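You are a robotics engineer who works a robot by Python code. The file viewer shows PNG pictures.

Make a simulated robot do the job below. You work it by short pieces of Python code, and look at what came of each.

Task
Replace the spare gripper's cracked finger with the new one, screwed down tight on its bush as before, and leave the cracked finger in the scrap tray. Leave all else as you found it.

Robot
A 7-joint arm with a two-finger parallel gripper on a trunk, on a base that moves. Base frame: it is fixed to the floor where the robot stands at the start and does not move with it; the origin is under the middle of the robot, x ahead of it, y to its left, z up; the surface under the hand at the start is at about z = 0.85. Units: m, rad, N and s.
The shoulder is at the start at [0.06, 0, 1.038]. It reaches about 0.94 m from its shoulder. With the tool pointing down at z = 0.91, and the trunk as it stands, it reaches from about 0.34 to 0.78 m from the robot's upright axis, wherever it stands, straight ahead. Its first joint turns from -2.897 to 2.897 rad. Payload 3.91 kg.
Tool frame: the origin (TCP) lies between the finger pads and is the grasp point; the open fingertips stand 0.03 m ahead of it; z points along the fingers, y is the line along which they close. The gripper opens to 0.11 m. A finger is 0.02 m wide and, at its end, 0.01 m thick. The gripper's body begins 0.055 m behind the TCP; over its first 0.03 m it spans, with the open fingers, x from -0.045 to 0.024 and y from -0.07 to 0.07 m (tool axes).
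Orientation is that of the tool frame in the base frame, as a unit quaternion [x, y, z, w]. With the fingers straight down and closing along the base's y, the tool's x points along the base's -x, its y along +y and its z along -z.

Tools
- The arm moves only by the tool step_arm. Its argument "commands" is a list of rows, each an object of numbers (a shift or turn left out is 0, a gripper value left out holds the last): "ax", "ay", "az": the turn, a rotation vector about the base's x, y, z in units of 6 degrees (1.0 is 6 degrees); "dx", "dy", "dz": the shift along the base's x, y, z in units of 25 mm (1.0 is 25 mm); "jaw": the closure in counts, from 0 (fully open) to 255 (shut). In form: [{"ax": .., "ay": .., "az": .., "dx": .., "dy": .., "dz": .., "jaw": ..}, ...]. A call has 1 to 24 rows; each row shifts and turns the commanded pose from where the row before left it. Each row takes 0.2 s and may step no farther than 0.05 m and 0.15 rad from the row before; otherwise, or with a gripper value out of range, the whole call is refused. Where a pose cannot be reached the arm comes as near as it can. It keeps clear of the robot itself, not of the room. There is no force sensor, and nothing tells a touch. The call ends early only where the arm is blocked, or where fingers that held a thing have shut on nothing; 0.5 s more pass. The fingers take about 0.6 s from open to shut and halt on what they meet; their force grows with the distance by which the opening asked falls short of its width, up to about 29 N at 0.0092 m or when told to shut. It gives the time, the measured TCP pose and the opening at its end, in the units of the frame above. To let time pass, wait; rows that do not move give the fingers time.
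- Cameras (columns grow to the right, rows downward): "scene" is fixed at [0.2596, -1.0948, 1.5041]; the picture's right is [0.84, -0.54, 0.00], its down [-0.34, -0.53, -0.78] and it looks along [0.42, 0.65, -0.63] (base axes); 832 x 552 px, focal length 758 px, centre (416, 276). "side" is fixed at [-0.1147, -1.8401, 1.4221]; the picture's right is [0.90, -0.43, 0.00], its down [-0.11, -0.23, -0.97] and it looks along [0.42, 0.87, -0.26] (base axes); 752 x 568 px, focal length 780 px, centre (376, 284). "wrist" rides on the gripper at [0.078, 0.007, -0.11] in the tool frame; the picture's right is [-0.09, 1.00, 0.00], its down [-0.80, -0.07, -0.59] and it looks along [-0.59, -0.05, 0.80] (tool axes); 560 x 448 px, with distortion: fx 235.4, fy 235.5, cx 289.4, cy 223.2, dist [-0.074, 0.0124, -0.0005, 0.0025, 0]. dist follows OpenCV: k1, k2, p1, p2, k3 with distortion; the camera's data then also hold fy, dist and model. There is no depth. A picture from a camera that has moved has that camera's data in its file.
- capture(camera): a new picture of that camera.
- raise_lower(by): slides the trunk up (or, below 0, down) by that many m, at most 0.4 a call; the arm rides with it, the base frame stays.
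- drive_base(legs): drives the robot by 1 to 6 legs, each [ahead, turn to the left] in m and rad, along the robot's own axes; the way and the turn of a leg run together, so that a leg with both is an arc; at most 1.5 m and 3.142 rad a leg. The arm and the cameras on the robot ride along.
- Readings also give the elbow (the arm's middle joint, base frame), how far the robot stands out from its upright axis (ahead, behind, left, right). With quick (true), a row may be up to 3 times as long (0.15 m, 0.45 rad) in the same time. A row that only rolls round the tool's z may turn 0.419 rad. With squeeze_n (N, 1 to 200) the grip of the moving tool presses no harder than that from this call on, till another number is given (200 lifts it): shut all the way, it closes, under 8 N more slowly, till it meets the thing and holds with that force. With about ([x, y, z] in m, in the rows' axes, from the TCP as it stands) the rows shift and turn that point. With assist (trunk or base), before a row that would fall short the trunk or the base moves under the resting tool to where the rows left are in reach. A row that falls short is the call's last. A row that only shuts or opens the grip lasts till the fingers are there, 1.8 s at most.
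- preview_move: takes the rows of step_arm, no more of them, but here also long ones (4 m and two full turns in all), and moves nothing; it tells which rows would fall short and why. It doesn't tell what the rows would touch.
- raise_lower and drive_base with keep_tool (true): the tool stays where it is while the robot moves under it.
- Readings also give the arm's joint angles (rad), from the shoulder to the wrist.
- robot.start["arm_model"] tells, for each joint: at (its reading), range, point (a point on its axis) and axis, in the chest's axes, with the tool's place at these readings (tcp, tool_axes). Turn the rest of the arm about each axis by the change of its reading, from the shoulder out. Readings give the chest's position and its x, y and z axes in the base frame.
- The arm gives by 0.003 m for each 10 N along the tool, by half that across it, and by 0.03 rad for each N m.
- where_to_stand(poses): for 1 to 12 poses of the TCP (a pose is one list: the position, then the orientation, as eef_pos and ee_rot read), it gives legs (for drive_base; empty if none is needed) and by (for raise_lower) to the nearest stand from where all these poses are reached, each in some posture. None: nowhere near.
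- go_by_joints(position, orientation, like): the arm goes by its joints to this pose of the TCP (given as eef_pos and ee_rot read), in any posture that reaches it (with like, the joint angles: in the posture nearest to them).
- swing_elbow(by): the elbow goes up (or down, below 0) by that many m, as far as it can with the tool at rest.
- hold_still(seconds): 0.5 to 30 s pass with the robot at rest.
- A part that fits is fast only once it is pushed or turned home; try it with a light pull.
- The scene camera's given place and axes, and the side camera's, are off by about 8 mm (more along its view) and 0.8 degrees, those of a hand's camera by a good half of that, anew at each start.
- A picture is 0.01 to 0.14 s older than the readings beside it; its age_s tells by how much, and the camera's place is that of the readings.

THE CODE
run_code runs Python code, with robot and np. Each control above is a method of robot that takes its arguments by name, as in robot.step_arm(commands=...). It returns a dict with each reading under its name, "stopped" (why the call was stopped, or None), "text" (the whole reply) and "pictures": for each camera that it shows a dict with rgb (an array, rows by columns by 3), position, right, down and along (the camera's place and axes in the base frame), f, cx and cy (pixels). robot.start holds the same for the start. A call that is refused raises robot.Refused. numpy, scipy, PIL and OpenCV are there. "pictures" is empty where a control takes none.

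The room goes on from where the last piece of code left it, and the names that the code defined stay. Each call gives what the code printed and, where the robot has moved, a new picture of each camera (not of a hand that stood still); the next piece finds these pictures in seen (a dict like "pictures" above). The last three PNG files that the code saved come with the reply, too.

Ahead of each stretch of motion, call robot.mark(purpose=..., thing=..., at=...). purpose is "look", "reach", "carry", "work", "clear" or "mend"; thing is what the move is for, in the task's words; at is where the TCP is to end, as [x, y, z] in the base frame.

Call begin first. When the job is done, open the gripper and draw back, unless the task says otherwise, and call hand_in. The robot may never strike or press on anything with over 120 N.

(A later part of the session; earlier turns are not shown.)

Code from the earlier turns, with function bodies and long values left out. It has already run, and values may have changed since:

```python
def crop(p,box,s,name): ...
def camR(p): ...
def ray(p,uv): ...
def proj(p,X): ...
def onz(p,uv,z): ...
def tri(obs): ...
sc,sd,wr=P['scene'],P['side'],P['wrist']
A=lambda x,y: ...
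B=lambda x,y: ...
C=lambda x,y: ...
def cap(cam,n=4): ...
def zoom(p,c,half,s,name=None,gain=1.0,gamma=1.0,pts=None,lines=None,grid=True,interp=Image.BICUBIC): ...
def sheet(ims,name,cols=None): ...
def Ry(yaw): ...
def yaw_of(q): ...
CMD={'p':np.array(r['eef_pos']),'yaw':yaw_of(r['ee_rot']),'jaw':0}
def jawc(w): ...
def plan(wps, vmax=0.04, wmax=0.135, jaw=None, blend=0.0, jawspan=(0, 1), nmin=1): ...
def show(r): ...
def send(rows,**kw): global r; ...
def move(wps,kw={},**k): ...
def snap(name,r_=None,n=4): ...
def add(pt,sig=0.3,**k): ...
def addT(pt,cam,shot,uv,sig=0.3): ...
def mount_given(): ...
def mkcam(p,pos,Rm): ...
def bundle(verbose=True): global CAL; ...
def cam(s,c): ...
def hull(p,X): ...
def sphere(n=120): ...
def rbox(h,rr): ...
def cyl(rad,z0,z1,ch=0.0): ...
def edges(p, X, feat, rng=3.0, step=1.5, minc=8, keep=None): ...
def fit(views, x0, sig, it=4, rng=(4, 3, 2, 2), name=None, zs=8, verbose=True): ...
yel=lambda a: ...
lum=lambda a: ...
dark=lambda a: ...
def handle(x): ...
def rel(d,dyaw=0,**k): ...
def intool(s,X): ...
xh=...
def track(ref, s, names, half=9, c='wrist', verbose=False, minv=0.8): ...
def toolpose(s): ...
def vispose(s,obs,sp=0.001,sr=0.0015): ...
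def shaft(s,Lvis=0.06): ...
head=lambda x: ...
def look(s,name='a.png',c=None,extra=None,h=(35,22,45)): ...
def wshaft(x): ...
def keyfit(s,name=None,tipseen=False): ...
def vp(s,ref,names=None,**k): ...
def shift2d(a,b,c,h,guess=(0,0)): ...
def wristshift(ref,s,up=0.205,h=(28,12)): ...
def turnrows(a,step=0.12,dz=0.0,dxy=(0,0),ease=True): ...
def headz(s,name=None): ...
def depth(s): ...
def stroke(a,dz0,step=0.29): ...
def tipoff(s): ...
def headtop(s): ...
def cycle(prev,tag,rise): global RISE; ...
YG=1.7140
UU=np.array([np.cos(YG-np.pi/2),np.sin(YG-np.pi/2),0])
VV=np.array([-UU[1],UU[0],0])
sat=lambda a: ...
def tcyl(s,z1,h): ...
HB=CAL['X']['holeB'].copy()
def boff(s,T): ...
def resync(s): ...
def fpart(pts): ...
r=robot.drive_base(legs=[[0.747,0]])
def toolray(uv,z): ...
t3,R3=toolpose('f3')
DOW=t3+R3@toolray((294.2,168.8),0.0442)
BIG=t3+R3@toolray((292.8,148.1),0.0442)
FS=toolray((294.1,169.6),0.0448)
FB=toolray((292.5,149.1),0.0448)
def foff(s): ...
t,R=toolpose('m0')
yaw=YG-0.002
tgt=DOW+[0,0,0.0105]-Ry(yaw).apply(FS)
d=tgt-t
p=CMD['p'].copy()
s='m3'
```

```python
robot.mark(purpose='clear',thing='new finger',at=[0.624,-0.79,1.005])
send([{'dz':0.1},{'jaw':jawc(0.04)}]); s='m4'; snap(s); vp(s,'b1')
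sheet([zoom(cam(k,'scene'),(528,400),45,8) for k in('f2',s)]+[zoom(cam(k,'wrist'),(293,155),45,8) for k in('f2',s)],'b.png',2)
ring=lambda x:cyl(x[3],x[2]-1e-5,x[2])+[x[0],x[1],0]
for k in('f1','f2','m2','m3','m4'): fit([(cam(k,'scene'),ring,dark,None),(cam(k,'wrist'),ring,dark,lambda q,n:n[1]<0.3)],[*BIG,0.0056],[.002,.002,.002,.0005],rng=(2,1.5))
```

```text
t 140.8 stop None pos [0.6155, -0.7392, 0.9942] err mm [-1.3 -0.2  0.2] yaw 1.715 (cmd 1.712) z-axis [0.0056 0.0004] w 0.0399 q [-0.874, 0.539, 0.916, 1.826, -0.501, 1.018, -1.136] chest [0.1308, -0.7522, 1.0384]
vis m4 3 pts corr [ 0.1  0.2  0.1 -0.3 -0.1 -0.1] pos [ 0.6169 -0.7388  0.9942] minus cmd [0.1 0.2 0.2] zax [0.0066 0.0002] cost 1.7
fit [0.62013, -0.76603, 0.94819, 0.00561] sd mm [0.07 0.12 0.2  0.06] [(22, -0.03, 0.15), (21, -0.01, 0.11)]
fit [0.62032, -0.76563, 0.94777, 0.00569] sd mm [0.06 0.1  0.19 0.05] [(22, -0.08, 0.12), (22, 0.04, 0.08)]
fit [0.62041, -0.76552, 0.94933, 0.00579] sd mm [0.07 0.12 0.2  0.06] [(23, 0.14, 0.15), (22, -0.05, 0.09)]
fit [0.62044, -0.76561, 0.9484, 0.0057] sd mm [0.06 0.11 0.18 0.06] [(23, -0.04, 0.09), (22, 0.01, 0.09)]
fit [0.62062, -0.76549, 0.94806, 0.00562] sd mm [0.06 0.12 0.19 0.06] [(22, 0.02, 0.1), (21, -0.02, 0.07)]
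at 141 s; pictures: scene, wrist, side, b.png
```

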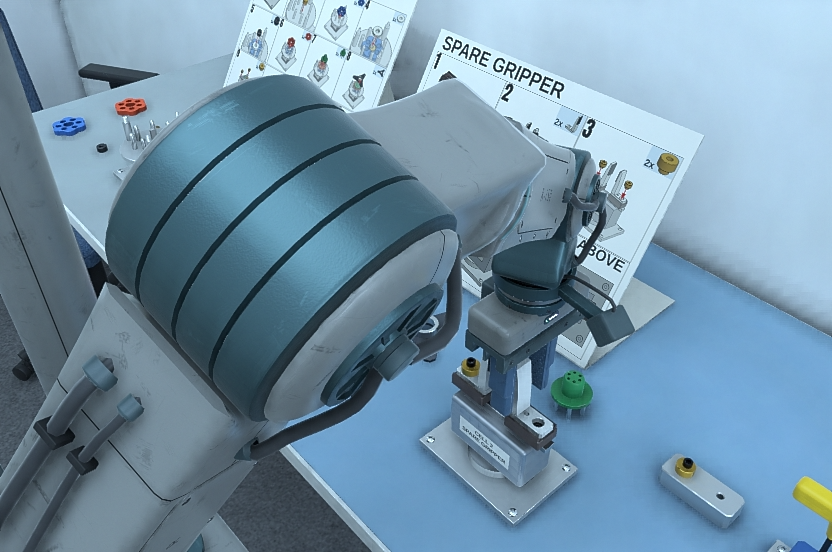

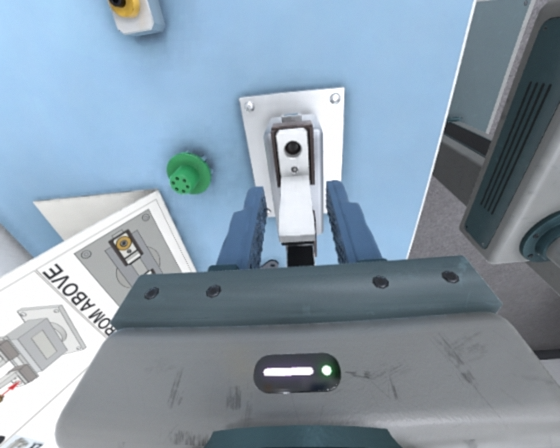

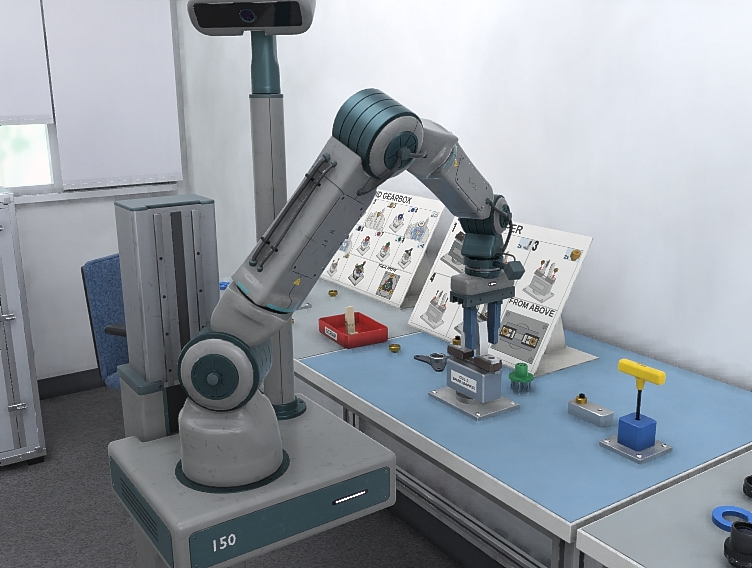

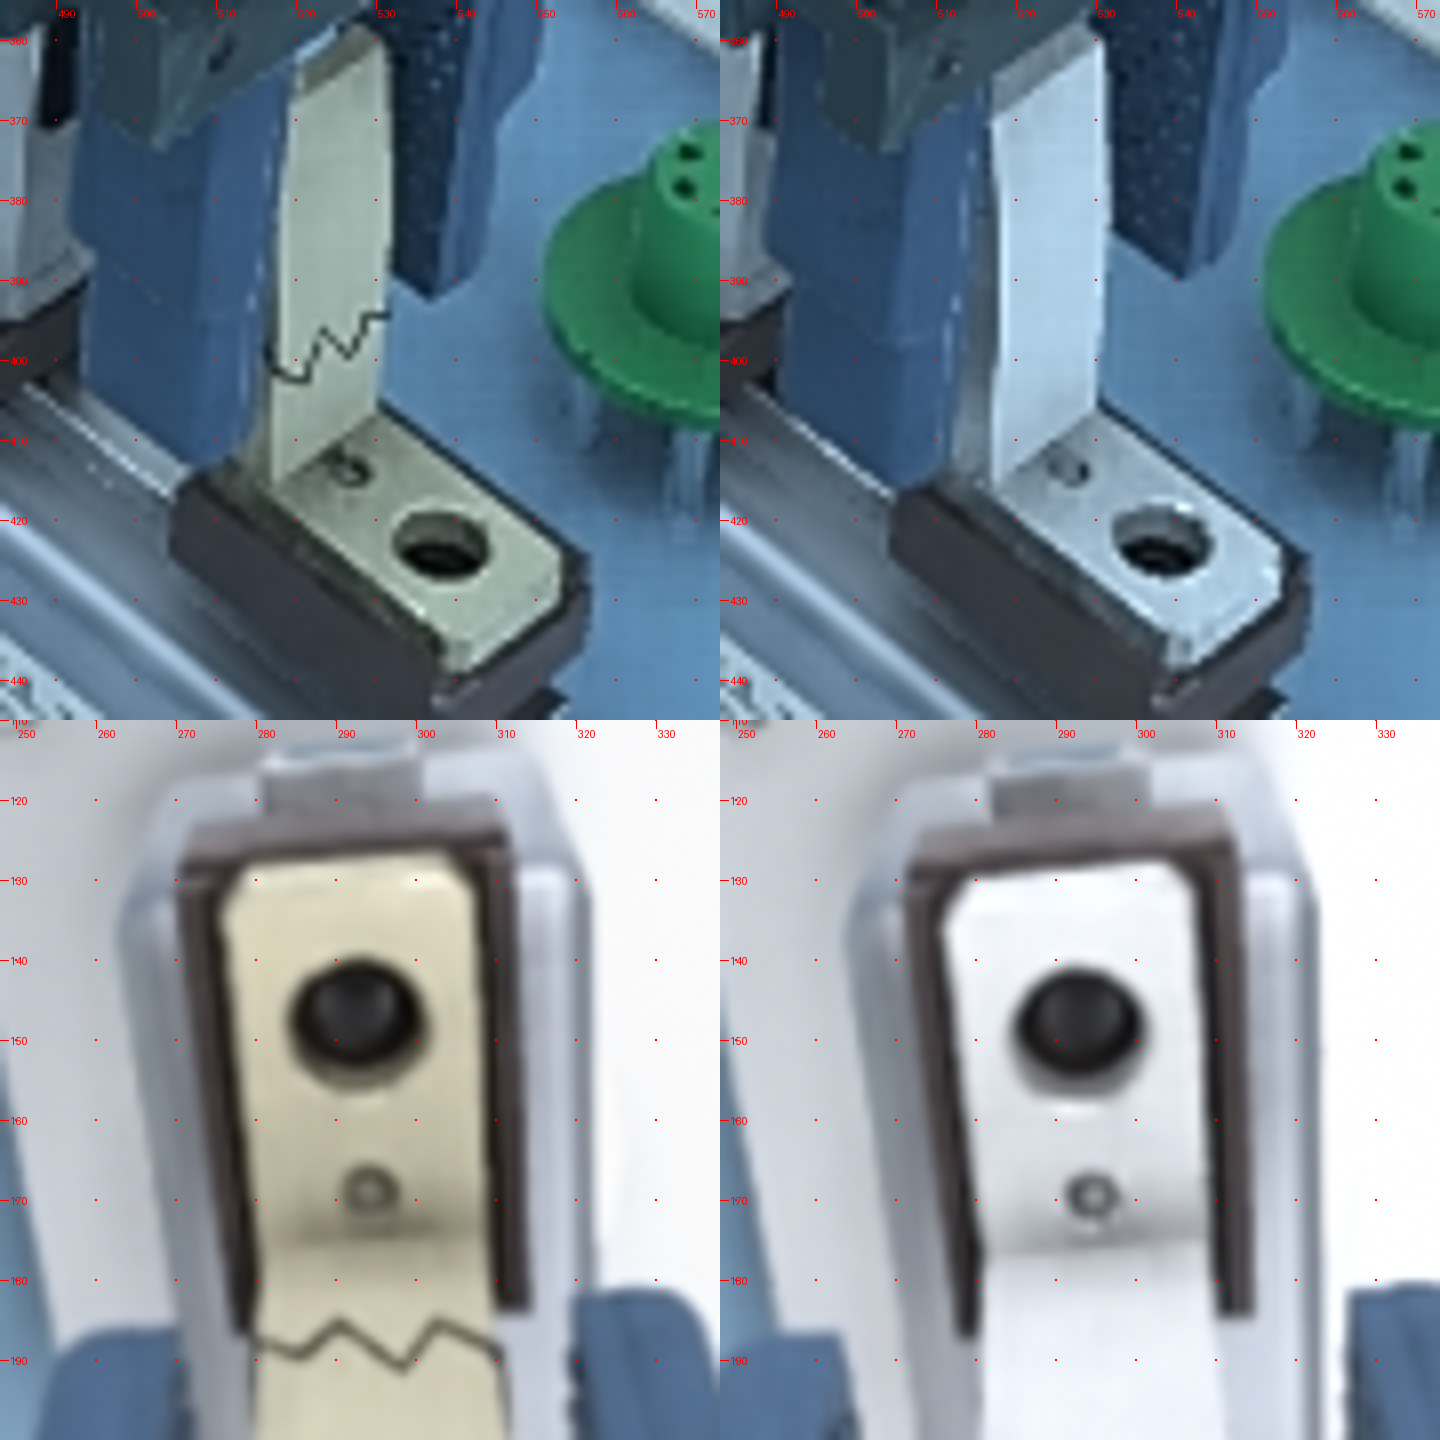

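```python
robot.mark(purpose='reach',thing='bush with its screw',at=[0.7533,-0.851,0.903])
p=CMD['p'].copy(); y=CMD['yaw']
move([(*(p-0.055*VV+[0,0,0.012]),y),(0.7535,-0.851,0.965,y),(0.7535,-0.851,0.922,y)],blend=0.025,vmax=0.028,jaw=jawc(0.034),jawspan=(0.5,1)); s='g1'; snap(s); vp(s,'b6',['holeS','k4','b3','b2','c3','c2'])
bush=lambda x:cyl(x[3],x[2]-0.0085,x[2])+[x[0],x[1],0]
xg=fit([(cam(s,'wrist'),bush,yel,None),(cam('m4','scene'),bush,yel,None)],[*HB[:2],HB[2]+0.0085,0.0097],[.002,.002,.001,.0005],name='b.png'); print(intool(s,xg[:3])); look(s,c=HB)
```

```text
t 143.4 stop None pos [0.7528, -0.8503, 0.9233] err mm [-0.7  0.7  1.3] yaw 1.714 (cmd 1.712) z-axis [0.0039 0.0045] w 0.0337 q [-0.922, 0.92, 0.757, 1.335, -0.644, 1.133, -1.377] chest [0.1309, -0.7522, 1.0384]
vis g1 5 pts corr [-0.  -0.4 -0.5 -0.8 -1.2 -2.4] pos [ 0.7538 -0.851   0.9223] minus cmd [ 0.3 -0.   0.3] zax [0.0052 0.0028] cost 5.9
fit [0.75315, -0.85061, 0.88112, 0.00941] sd mm [0.05 0.07 0.12 0.03] [(59, -0.0, 0.2), (43, 0.02, 0.13)]
[-0.0004  0.0008  0.0412]
at 143 s; pictures: scene, wrist, side, b.png, a.png
```

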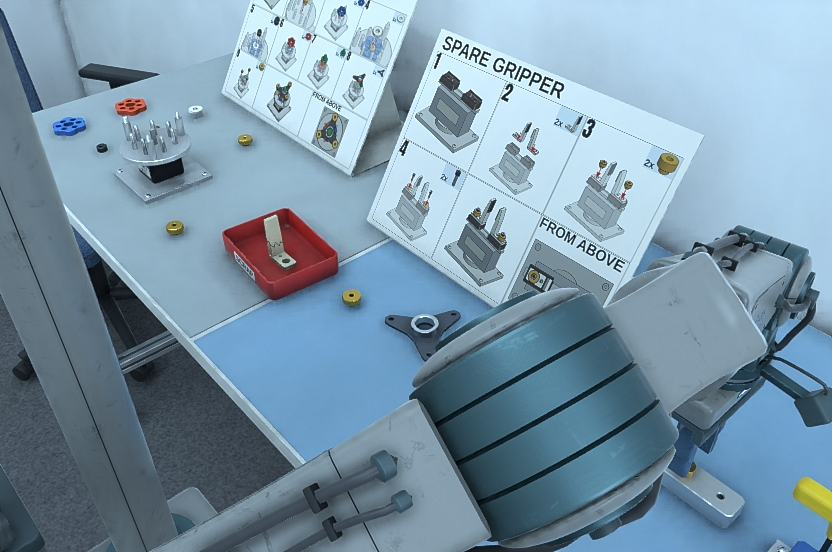

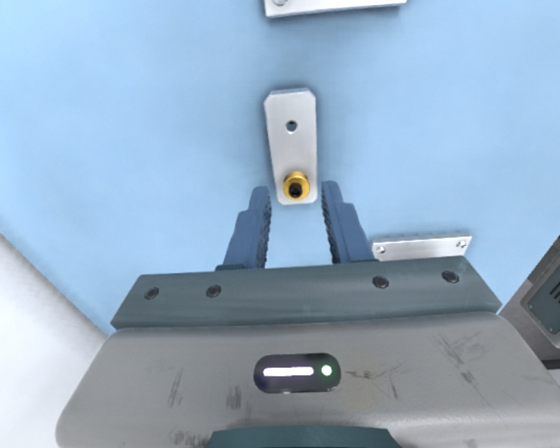

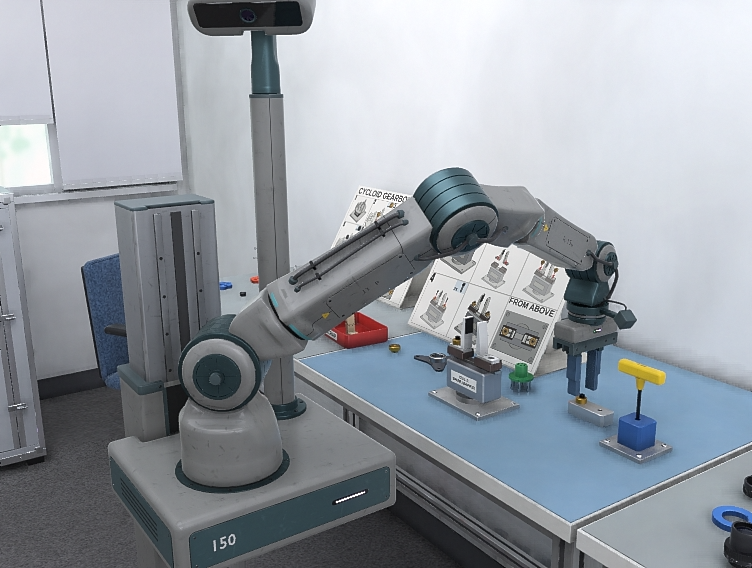

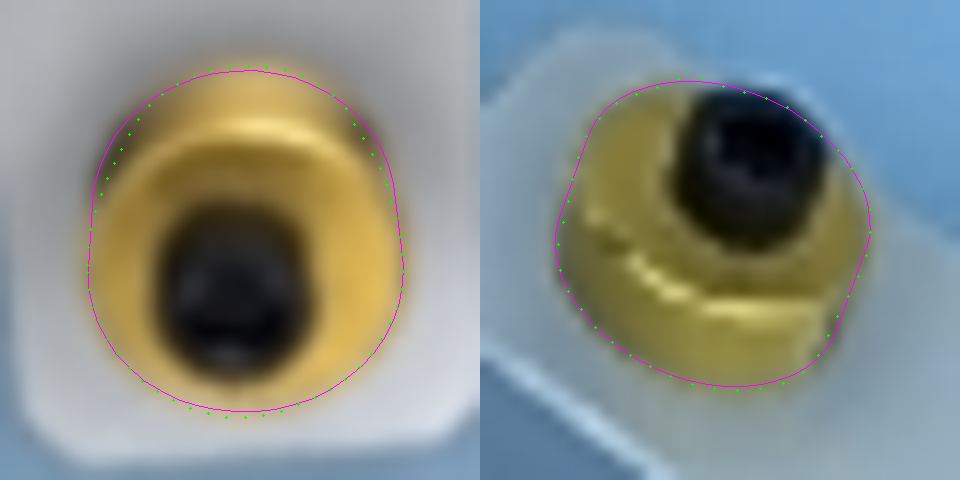

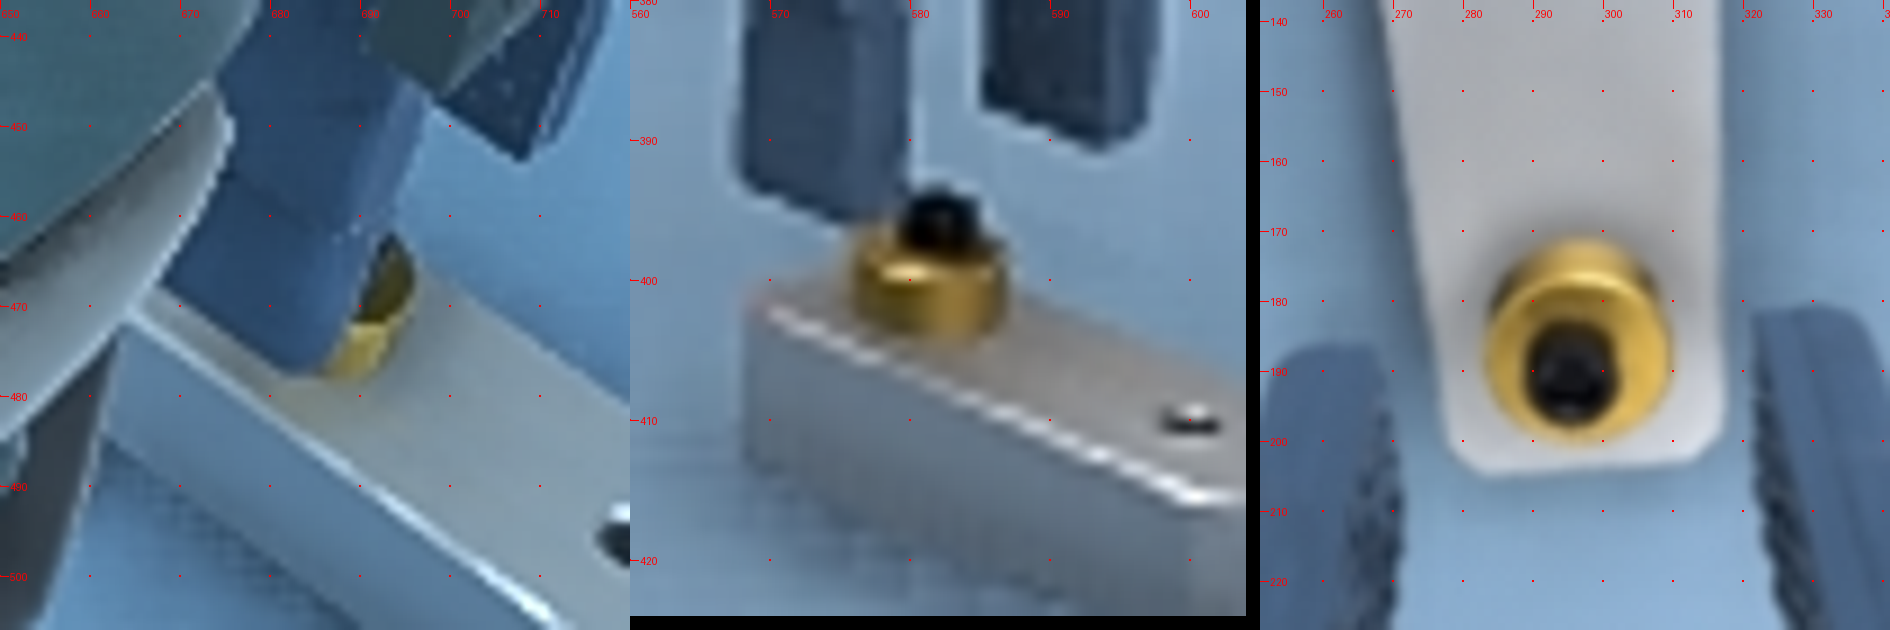

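```python
rel(-0.0006*UU+0.0003*VV+[0,0,-0.0183],vmax=0.012,jaw=jawc(0.029)); s='g2'; snap(s); vp(s,'b6',['holeS','k4','b3','b2','c3','c2']); o=intool(s,xg[:3]); print(o)
if np.abs(o[:2]).max()<0.0015 and abs(o[2]-0.023)<0.0012:
    send([{'jaw':255}]); s='g3'; snap(s); vp(s,'b6',['holeS','k4','b3','b2','c3','c2'])
    if r['width']>0.017:
        robot.mark(purpose='carry',thing='bush with its screw',at=[0.6203,-0.7656,0.981])
        p=CMD['p'].copy(); y=CMD['yaw']
        rows=[{'dz':0.2},{'dz':0.4}]; CMD['p']=p+[0,0,0.015]
        rows+=plan([(p[0],p[1],0.965,y),(0.645,-0.795,1.015,y),(0.6206,-0.7660,1.012,y),(0.6206,-0.7660,0.9985,y)],blend=0.025,vmax=0.026)[0]; CMD['p']=p
        send(rows); s='g4'; snap(s); vp(s,'b1'); look(s)
        sheet([zoom(cam(k,'wrist'),(295,195),30,8) for k in('b3','b4','g3','g4')],'b.png')
```

```text
t 144.4 stop None pos [0.7526, -0.8514, 0.9037] err mm [-0.3 -0.6 -0. ] yaw 1.714 (cmd 1.712) z-axis [0.0039 0.0045] w 0.0292 q [-0.925, 0.939, 0.745, 1.351, -0.656, 1.1, -1.367] chest [0.131, -0.7522, 1.0384]
vis g2 2 pts corr [-0.5  1.  -0.3  0.2  0.1 -2. ] pos [ 0.7529 -0.8503  0.9038] minus cmd [0.  0.5 0.1] zax [0.0033 0.0045] cost 1.7
[ 0.0004 -0.0001  0.0226]
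t 144.9 stop None pos [0.7521, -0.851, 0.9037] err mm [-0.8 -0.2 -0. ] yaw 1.714 (cmd 1.712) z-axis [0.0039 0.0045] w 0.0186 q [-0.925, 0.937, 0.745, 1.354, -0.656, 1.098, -1.365] chest [0.1308, -0.7522, 1.0384]
vis g3 2 pts corr [ 0.2  0.3 -0.4  0.1 -0.1 -0.7] pos [ 0.7524 -0.8501  0.9039] minus cmd [-0.5  0.7  0.2] zax [0.0038 0.0042] cost 0.3
t 147.9 stop None pos [0.6207, -0.7659, 0.9982] err mm [ 0.1  0.1 -0.3] yaw 1.712 (cmd 1.712) z-axis [ 0.0019 -0.007 ] w 0.0186 q [-0.836, 0.532, 0.895, 1.813, -0.487, 1.03, -1.203] chest [0.1309, -0.7522, 1.0384]
vis g4 5 pts corr [-0.1  0.5 -0.8  0.1  0.2  0.6] pos [ 0.6216 -0.7655  0.9972] minus cmd [ 1.   0.5 -1.3] zax [ 0.002  -0.0055] cost 1.5
at 148 s; pictures: scene, wrist, side, a.png, b.png
```

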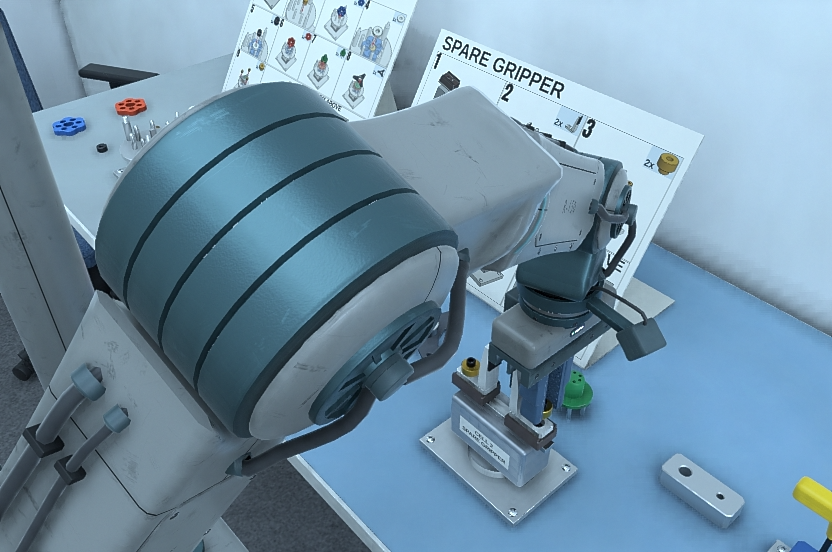

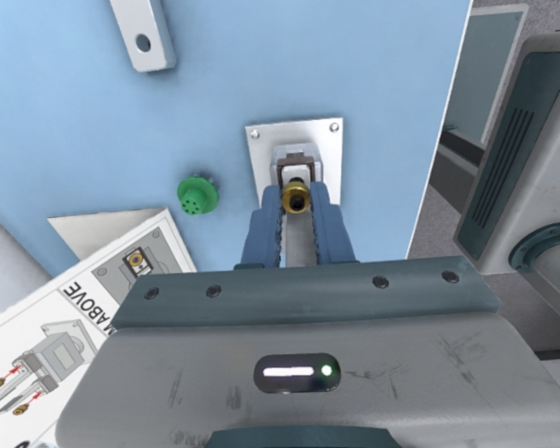

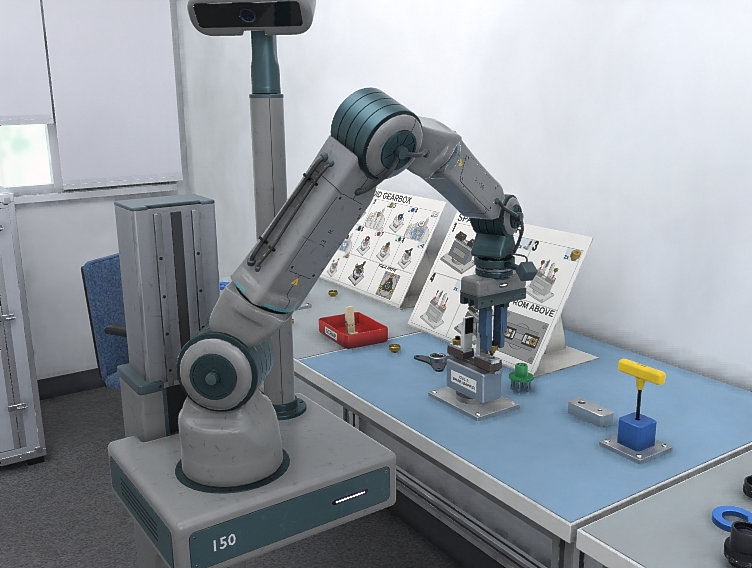

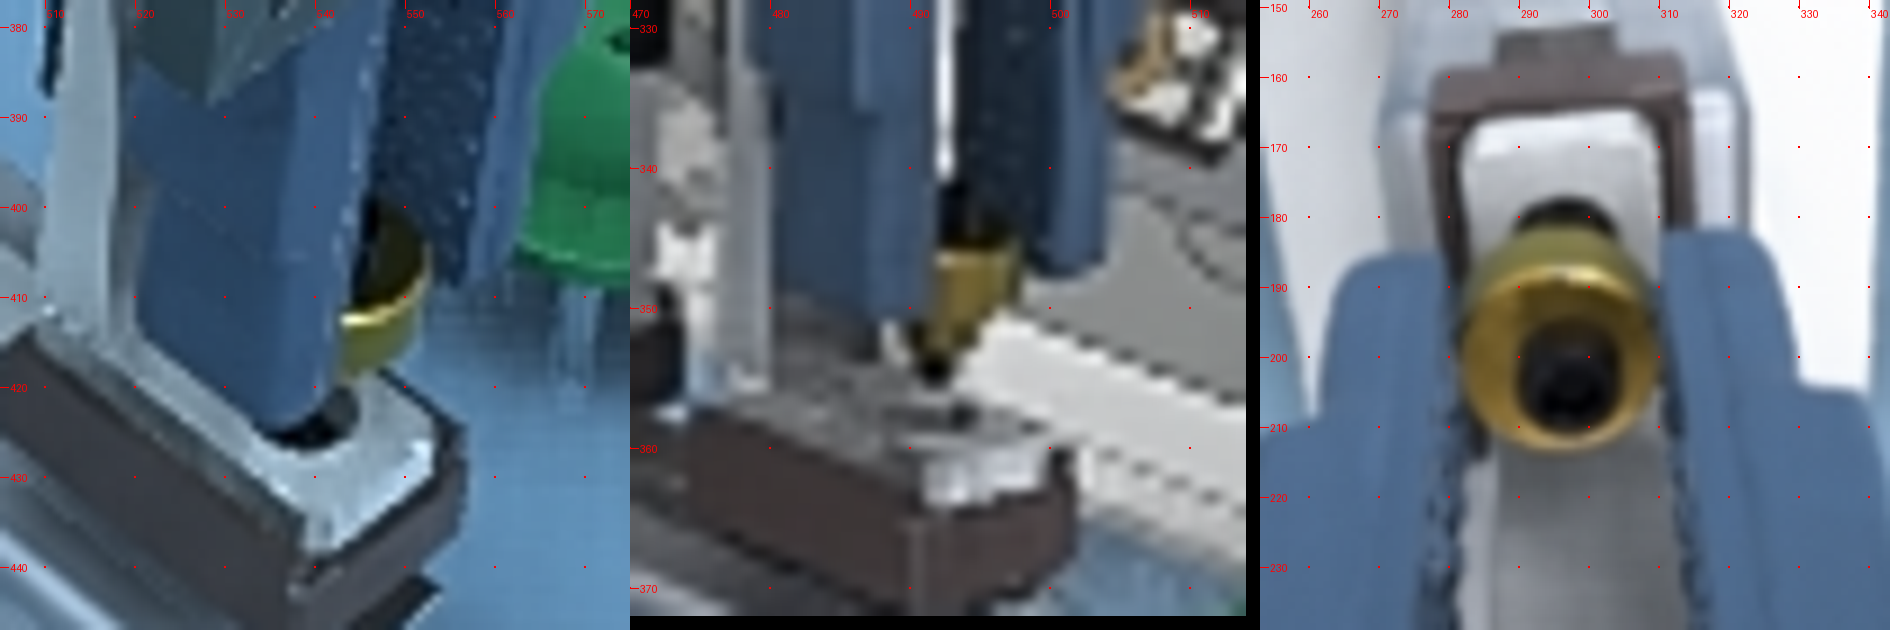

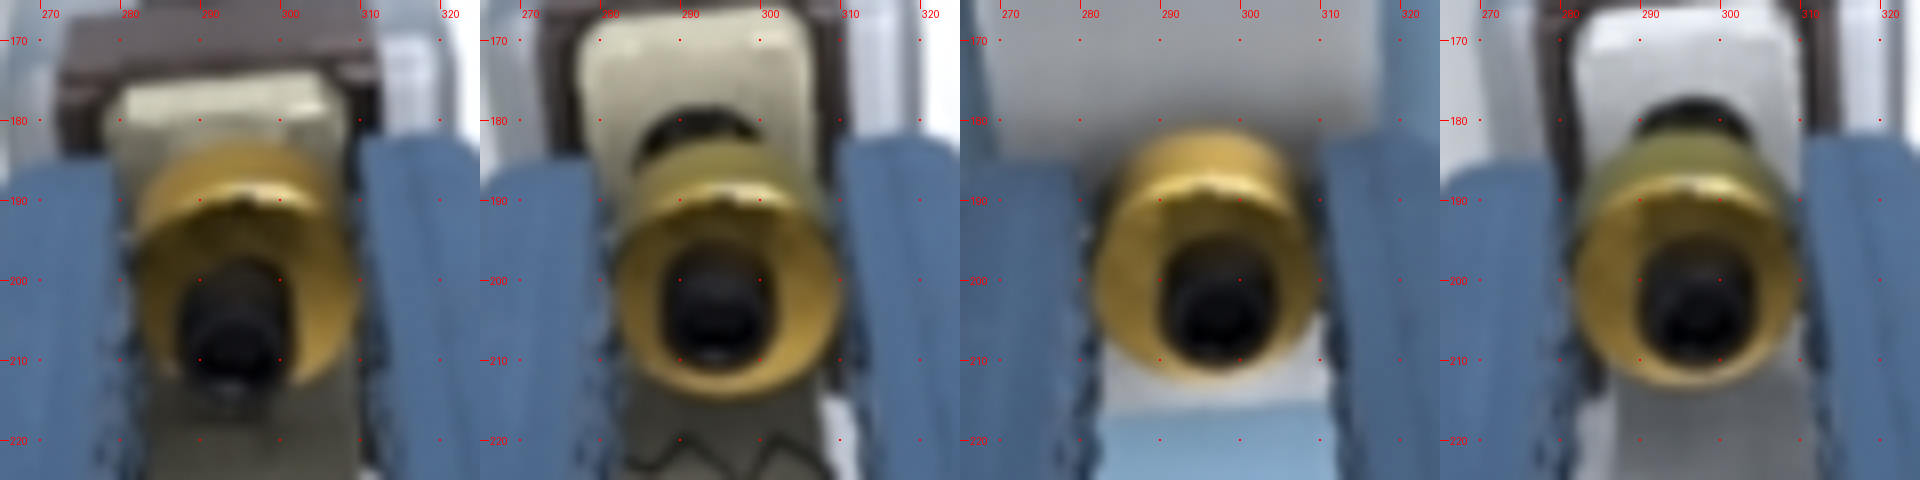

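```python
BT=np.array([0.0004,0.0,0.032]); HT=np.array([0.6203,-0.7656,0.9490])
o=boff('g4',HT); print(o*1000)
rel([-0.8*o[0],-0.8*o[1],-0.0078],nmin=2); s='g5'; snap(s); vp(s,'b1'); o=boff(s,HT); print(o*1000); look(s)
```

```text
[ 1.3973 -0.4396 16.1672]
t 148.9 stop None pos [0.619, -0.7651, 0.9899] err mm [-0.5  0.5 -0.8] yaw 1.712 (cmd 1.712) z-axis [ 0.0019 -0.007 ] w 0.0186 q [-0.841, 0.539, 0.89, 1.826, -0.496, 1.014, -1.192] chest [0.1309, -0.7522, 1.0384]
vis g5 5 pts corr [ 0.6  0.3 -0.1 -0.1 -0.2  1. ] pos [ 0.6206 -0.7648  0.99  ] minus cmd [ 1.1  0.8 -0.7] zax [ 0.0021 -0.006 ] cost 0.8
[0.4357 0.1794 9.0125]
at 149 s; pictures: scene, wrist, side, a.png
```

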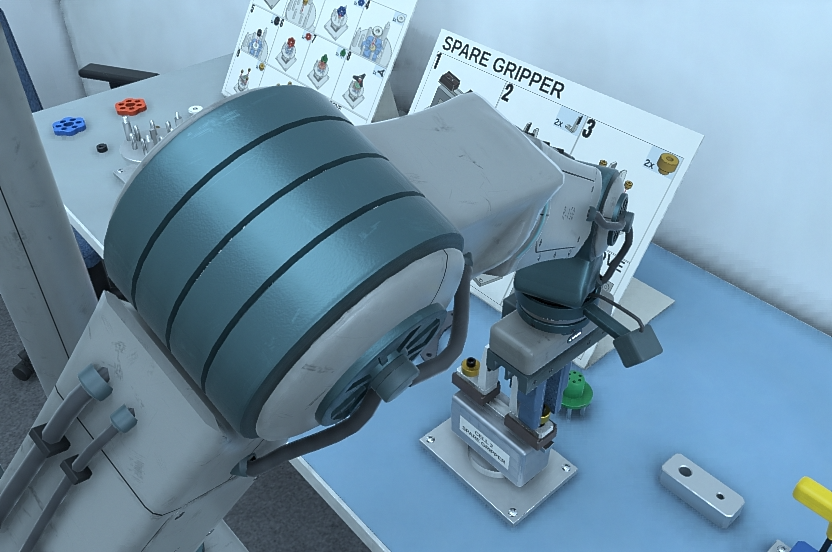

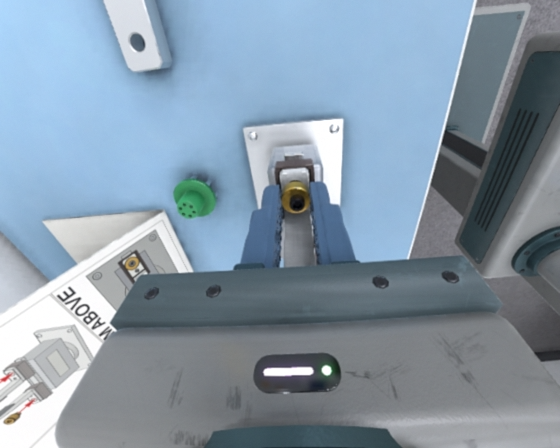

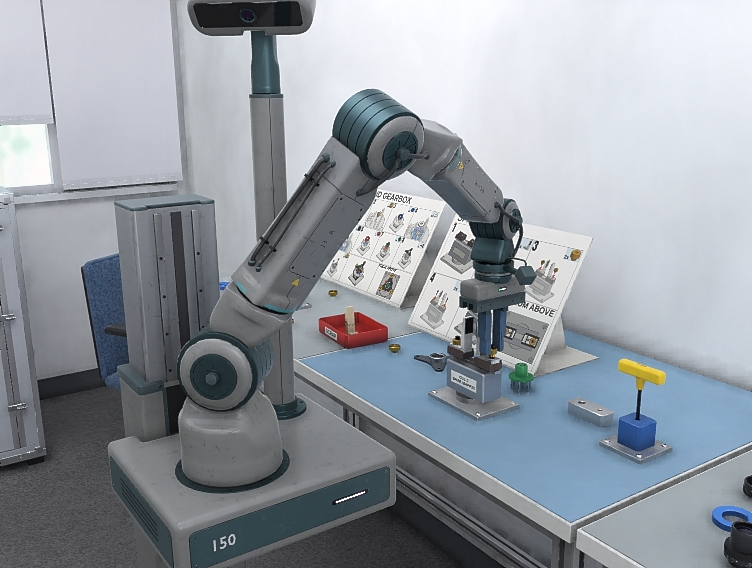

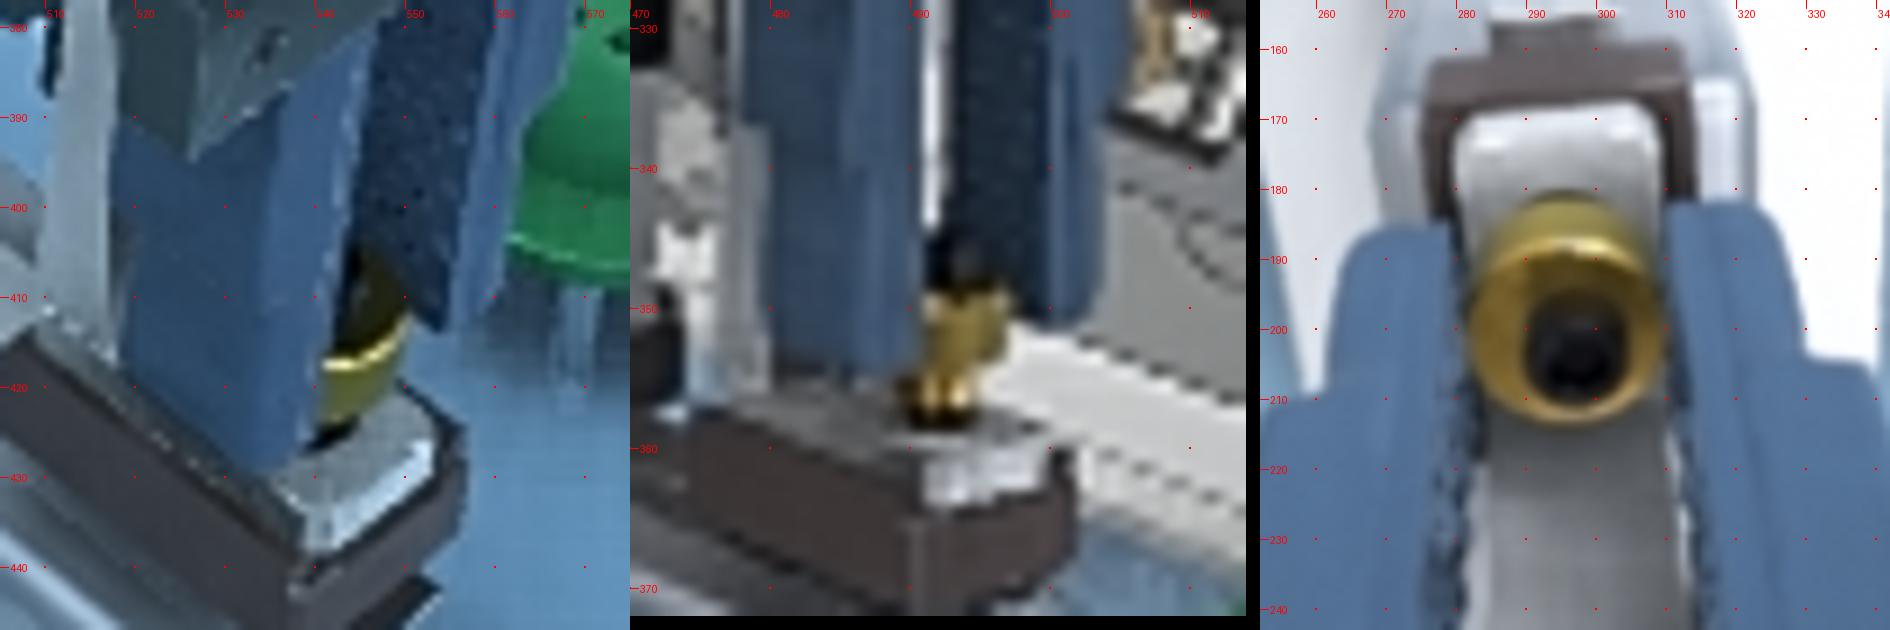

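```python
rel([-0.0003,-0.0001,-0.006],nmin=2); s='g6'; snap(s,n=2); vp(s,'b1'); o=boff(s,HT); print(o*1000)
if o[2]<0.0045:
    rel([0,0,-o[2]-0.0018],nmin=2); s='g7'; snap(s); vp(s,'b1'); o=boff(s,HT); print(o*1000)
look(s); sheet([zoom(cam(k,'wrist'),(295,195),35,8) for k in('b3',s)],'b.png')
```

```text
t 149.9 stop None pos [0.6194, -0.765, 0.9846] err mm [ 0.2  0.7 -0.1] yaw 1.712 (cmd 1.712) z-axis [ 0.0019 -0.007 ] w 0.0186 q [-0.845, 0.545, 0.883, 1.834, -0.504, 1.0, -1.187] chest [0.1309, -0.7522, 1.0384]
vis g6 5 pts corr [-0.3  0.3  0.2 -0.2 -0.1  1.2] pos [ 0.6202 -0.7649  0.9845] minus cmd [ 1.   0.9 -0.2] zax [ 0.002  -0.0067] cost 0.9
[0.0122 0.1088 3.4782]
t 150.5 stop None pos [0.6192, -0.7657, 0.9807] err mm [0.  0.  1.3] yaw 1.712 (cmd 1.712) z-axis [ 0.0032 -0.0054] w 0.0186 q [-0.848, 0.548, 0.88, 1.84, -0.508, 0.99, -1.182] chest [0.1306, -0.7522, 1.0385]
vis g7 5 pts corr [-0.   0.7  0.1  0.   0.1  1.3] pos [ 0.6199 -0.7648  0.9814] minus cmd [0.7 1.  2. ] zax [ 0.0036 -0.005 ] cost 1.2
[-0.1964  0.2511  0.412 ]
at 151 s; pictures: scene, wrist, side, a.png, b.png
```

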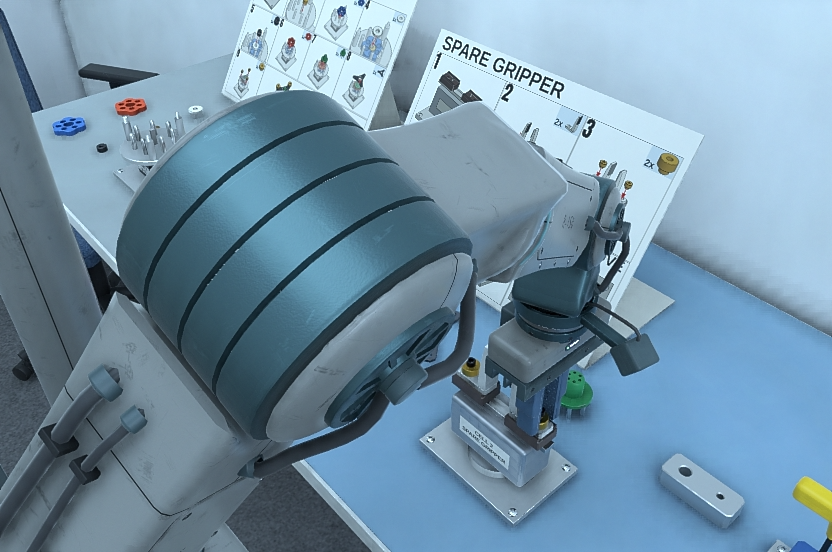

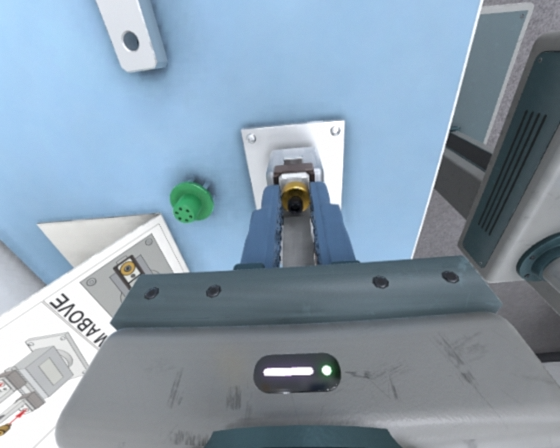

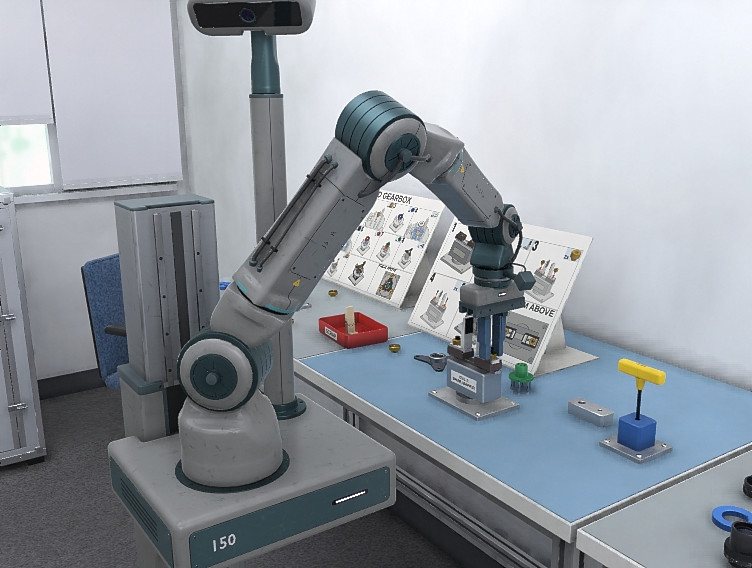

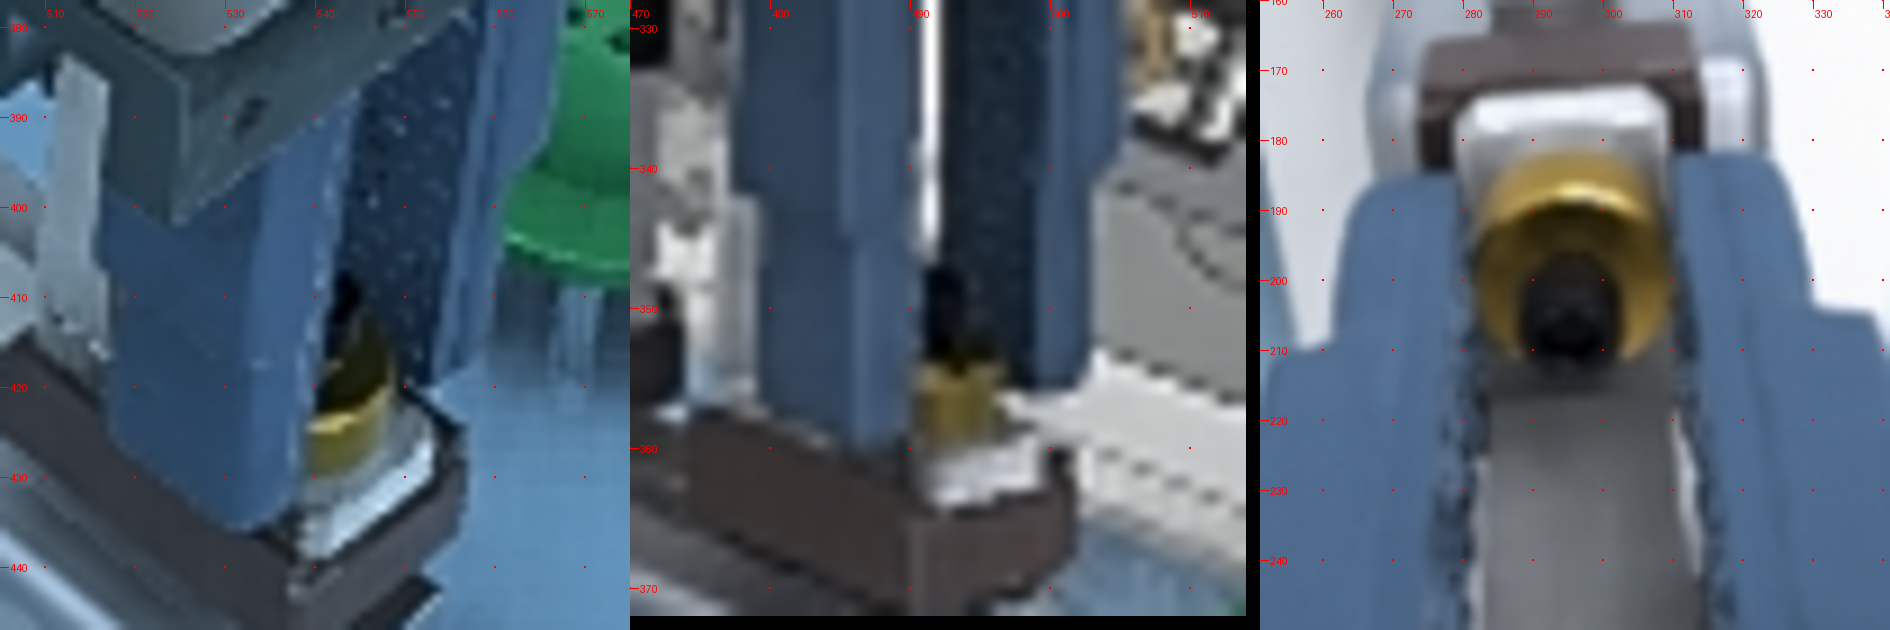

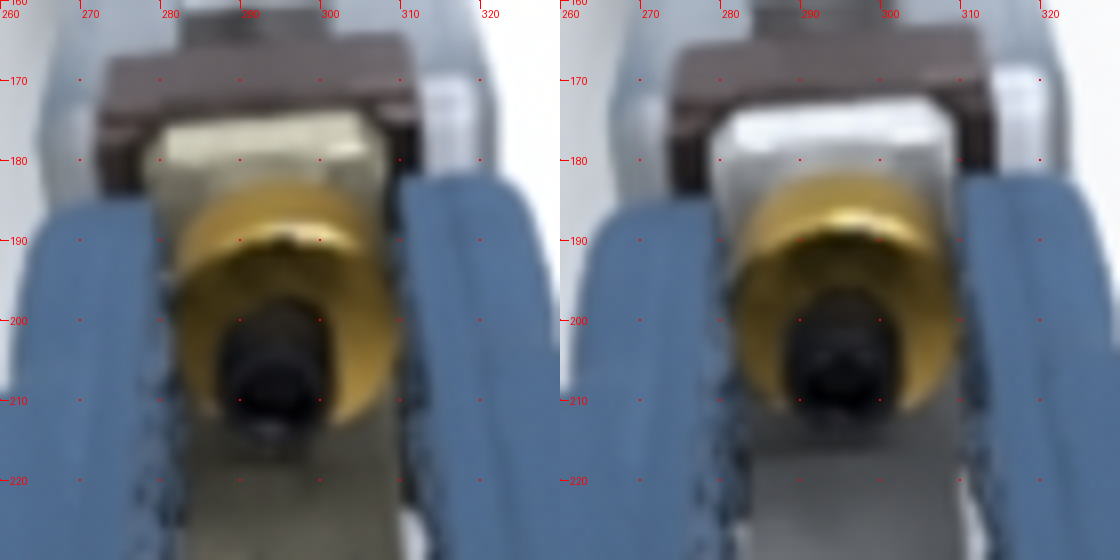

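```python
xh2=fit([(cam('g7','scene'),lambda x:handle(np.r_[x,xh[6:]]),yel,None),(cam('g7','side'),lambda x:handle(np.r_[x,xh[6:]]),yel,None),(cam('kr4','wrist'),lambda x:handle(np.r_[x,xh[6:]]),yel,None)],[0.7435,-0.994,xh[2],xh[3],0,0],[.003,.003,.0003,.05,.02,.02],it=5,rng=(6,4,3,2)); print(CAL['X']['khole'])
robot.mark(purpose='clear',thing='bush with its screw',at=[0.621,-0.77,1.02])
send([{'dz':0.06},{'jaw':jawc(0.04)}]); snap('g8'); vp('g8','b1')
robot.mark(purpose='reach',thing='T-handle key',at=[0.744,-0.994,0.965])
p=CMD['p'].copy(); y=CMD['yaw']; yk=xh2[3]+np.pi
move([(p[0],p[1],1.025,y),(0.65,-0.81,1.048,y),(xh2[0],xh2[1],1.048,yk),(xh2[0],xh2[1],1.025,yk)],blend=0.02,vmax=0.03); s='h1'; snap(s); vp(s,'k5',['k1','k2','k3','k4','kb1','kb2','kb3','kb4'])
zoom(cam(s,'wrist'),(290,135),135,5,pts=proj(cam(s,'wrist'),np.array(list(CAL['X'].values()))),lines=[hull(cam(s,'wrist'),handle(np.r_[xh2,xh[6:]]))],name='a.png')
```

```text
fit [0.74288, -0.99425, 0.98066, -1.42966, -0.00174, -0.0141] sd mm [0.04 0.04 0.05 0.71 1.51 8.01] [(64, -0.08, 0.11), (78, -0.09, 0.2), (156, 0.05, 0.12)]
[ 0.7439 -0.9938  0.8999]
t 151.2 stop None pos [0.6187, -0.765, 0.9797] err mm [-0.5  0.7 -1.2] yaw 1.712 (cmd 1.712) z-axis [ 0.0045 -0.0039] w 0.0403 q [-0.845, 0.548, 0.881, 1.843, -0.508, 0.988, -1.183] chest [0.1308, -0.7521, 1.0384]
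vis g8 4 pts corr [-0.3 -0.2  0.3 -0.5 -0.3  0.5] pos [ 0.6194 -0.7652  0.9806] minus cmd [ 0.2  0.5 -0.3] zax [ 0.0049 -0.004 ] cost 1.3
t 154.1 stop None pos [0.743, -0.995, 1.0261] err mm [ 0.1 -0.7  1.1] yaw 1.712 (cmd 1.712) z-axis [ 0.0045 -0.0039] w 0.0403 q [-0.719, 0.855, 0.808, 1.134, -0.595, 1.37, -1.676] chest [0.1309, -0.7522, 1.0387]
vis h1 2 pts corr [-0.1  0.1 -0.4 -0.1 -0.  -0.4] pos [ 0.7433 -0.9945  1.0249] minus cmd [ 0.5 -0.2 -0.1] zax [ 0.0048 -0.0038] cost 0.6
at 154 s; pictures: scene, wrist, side, a.png
```

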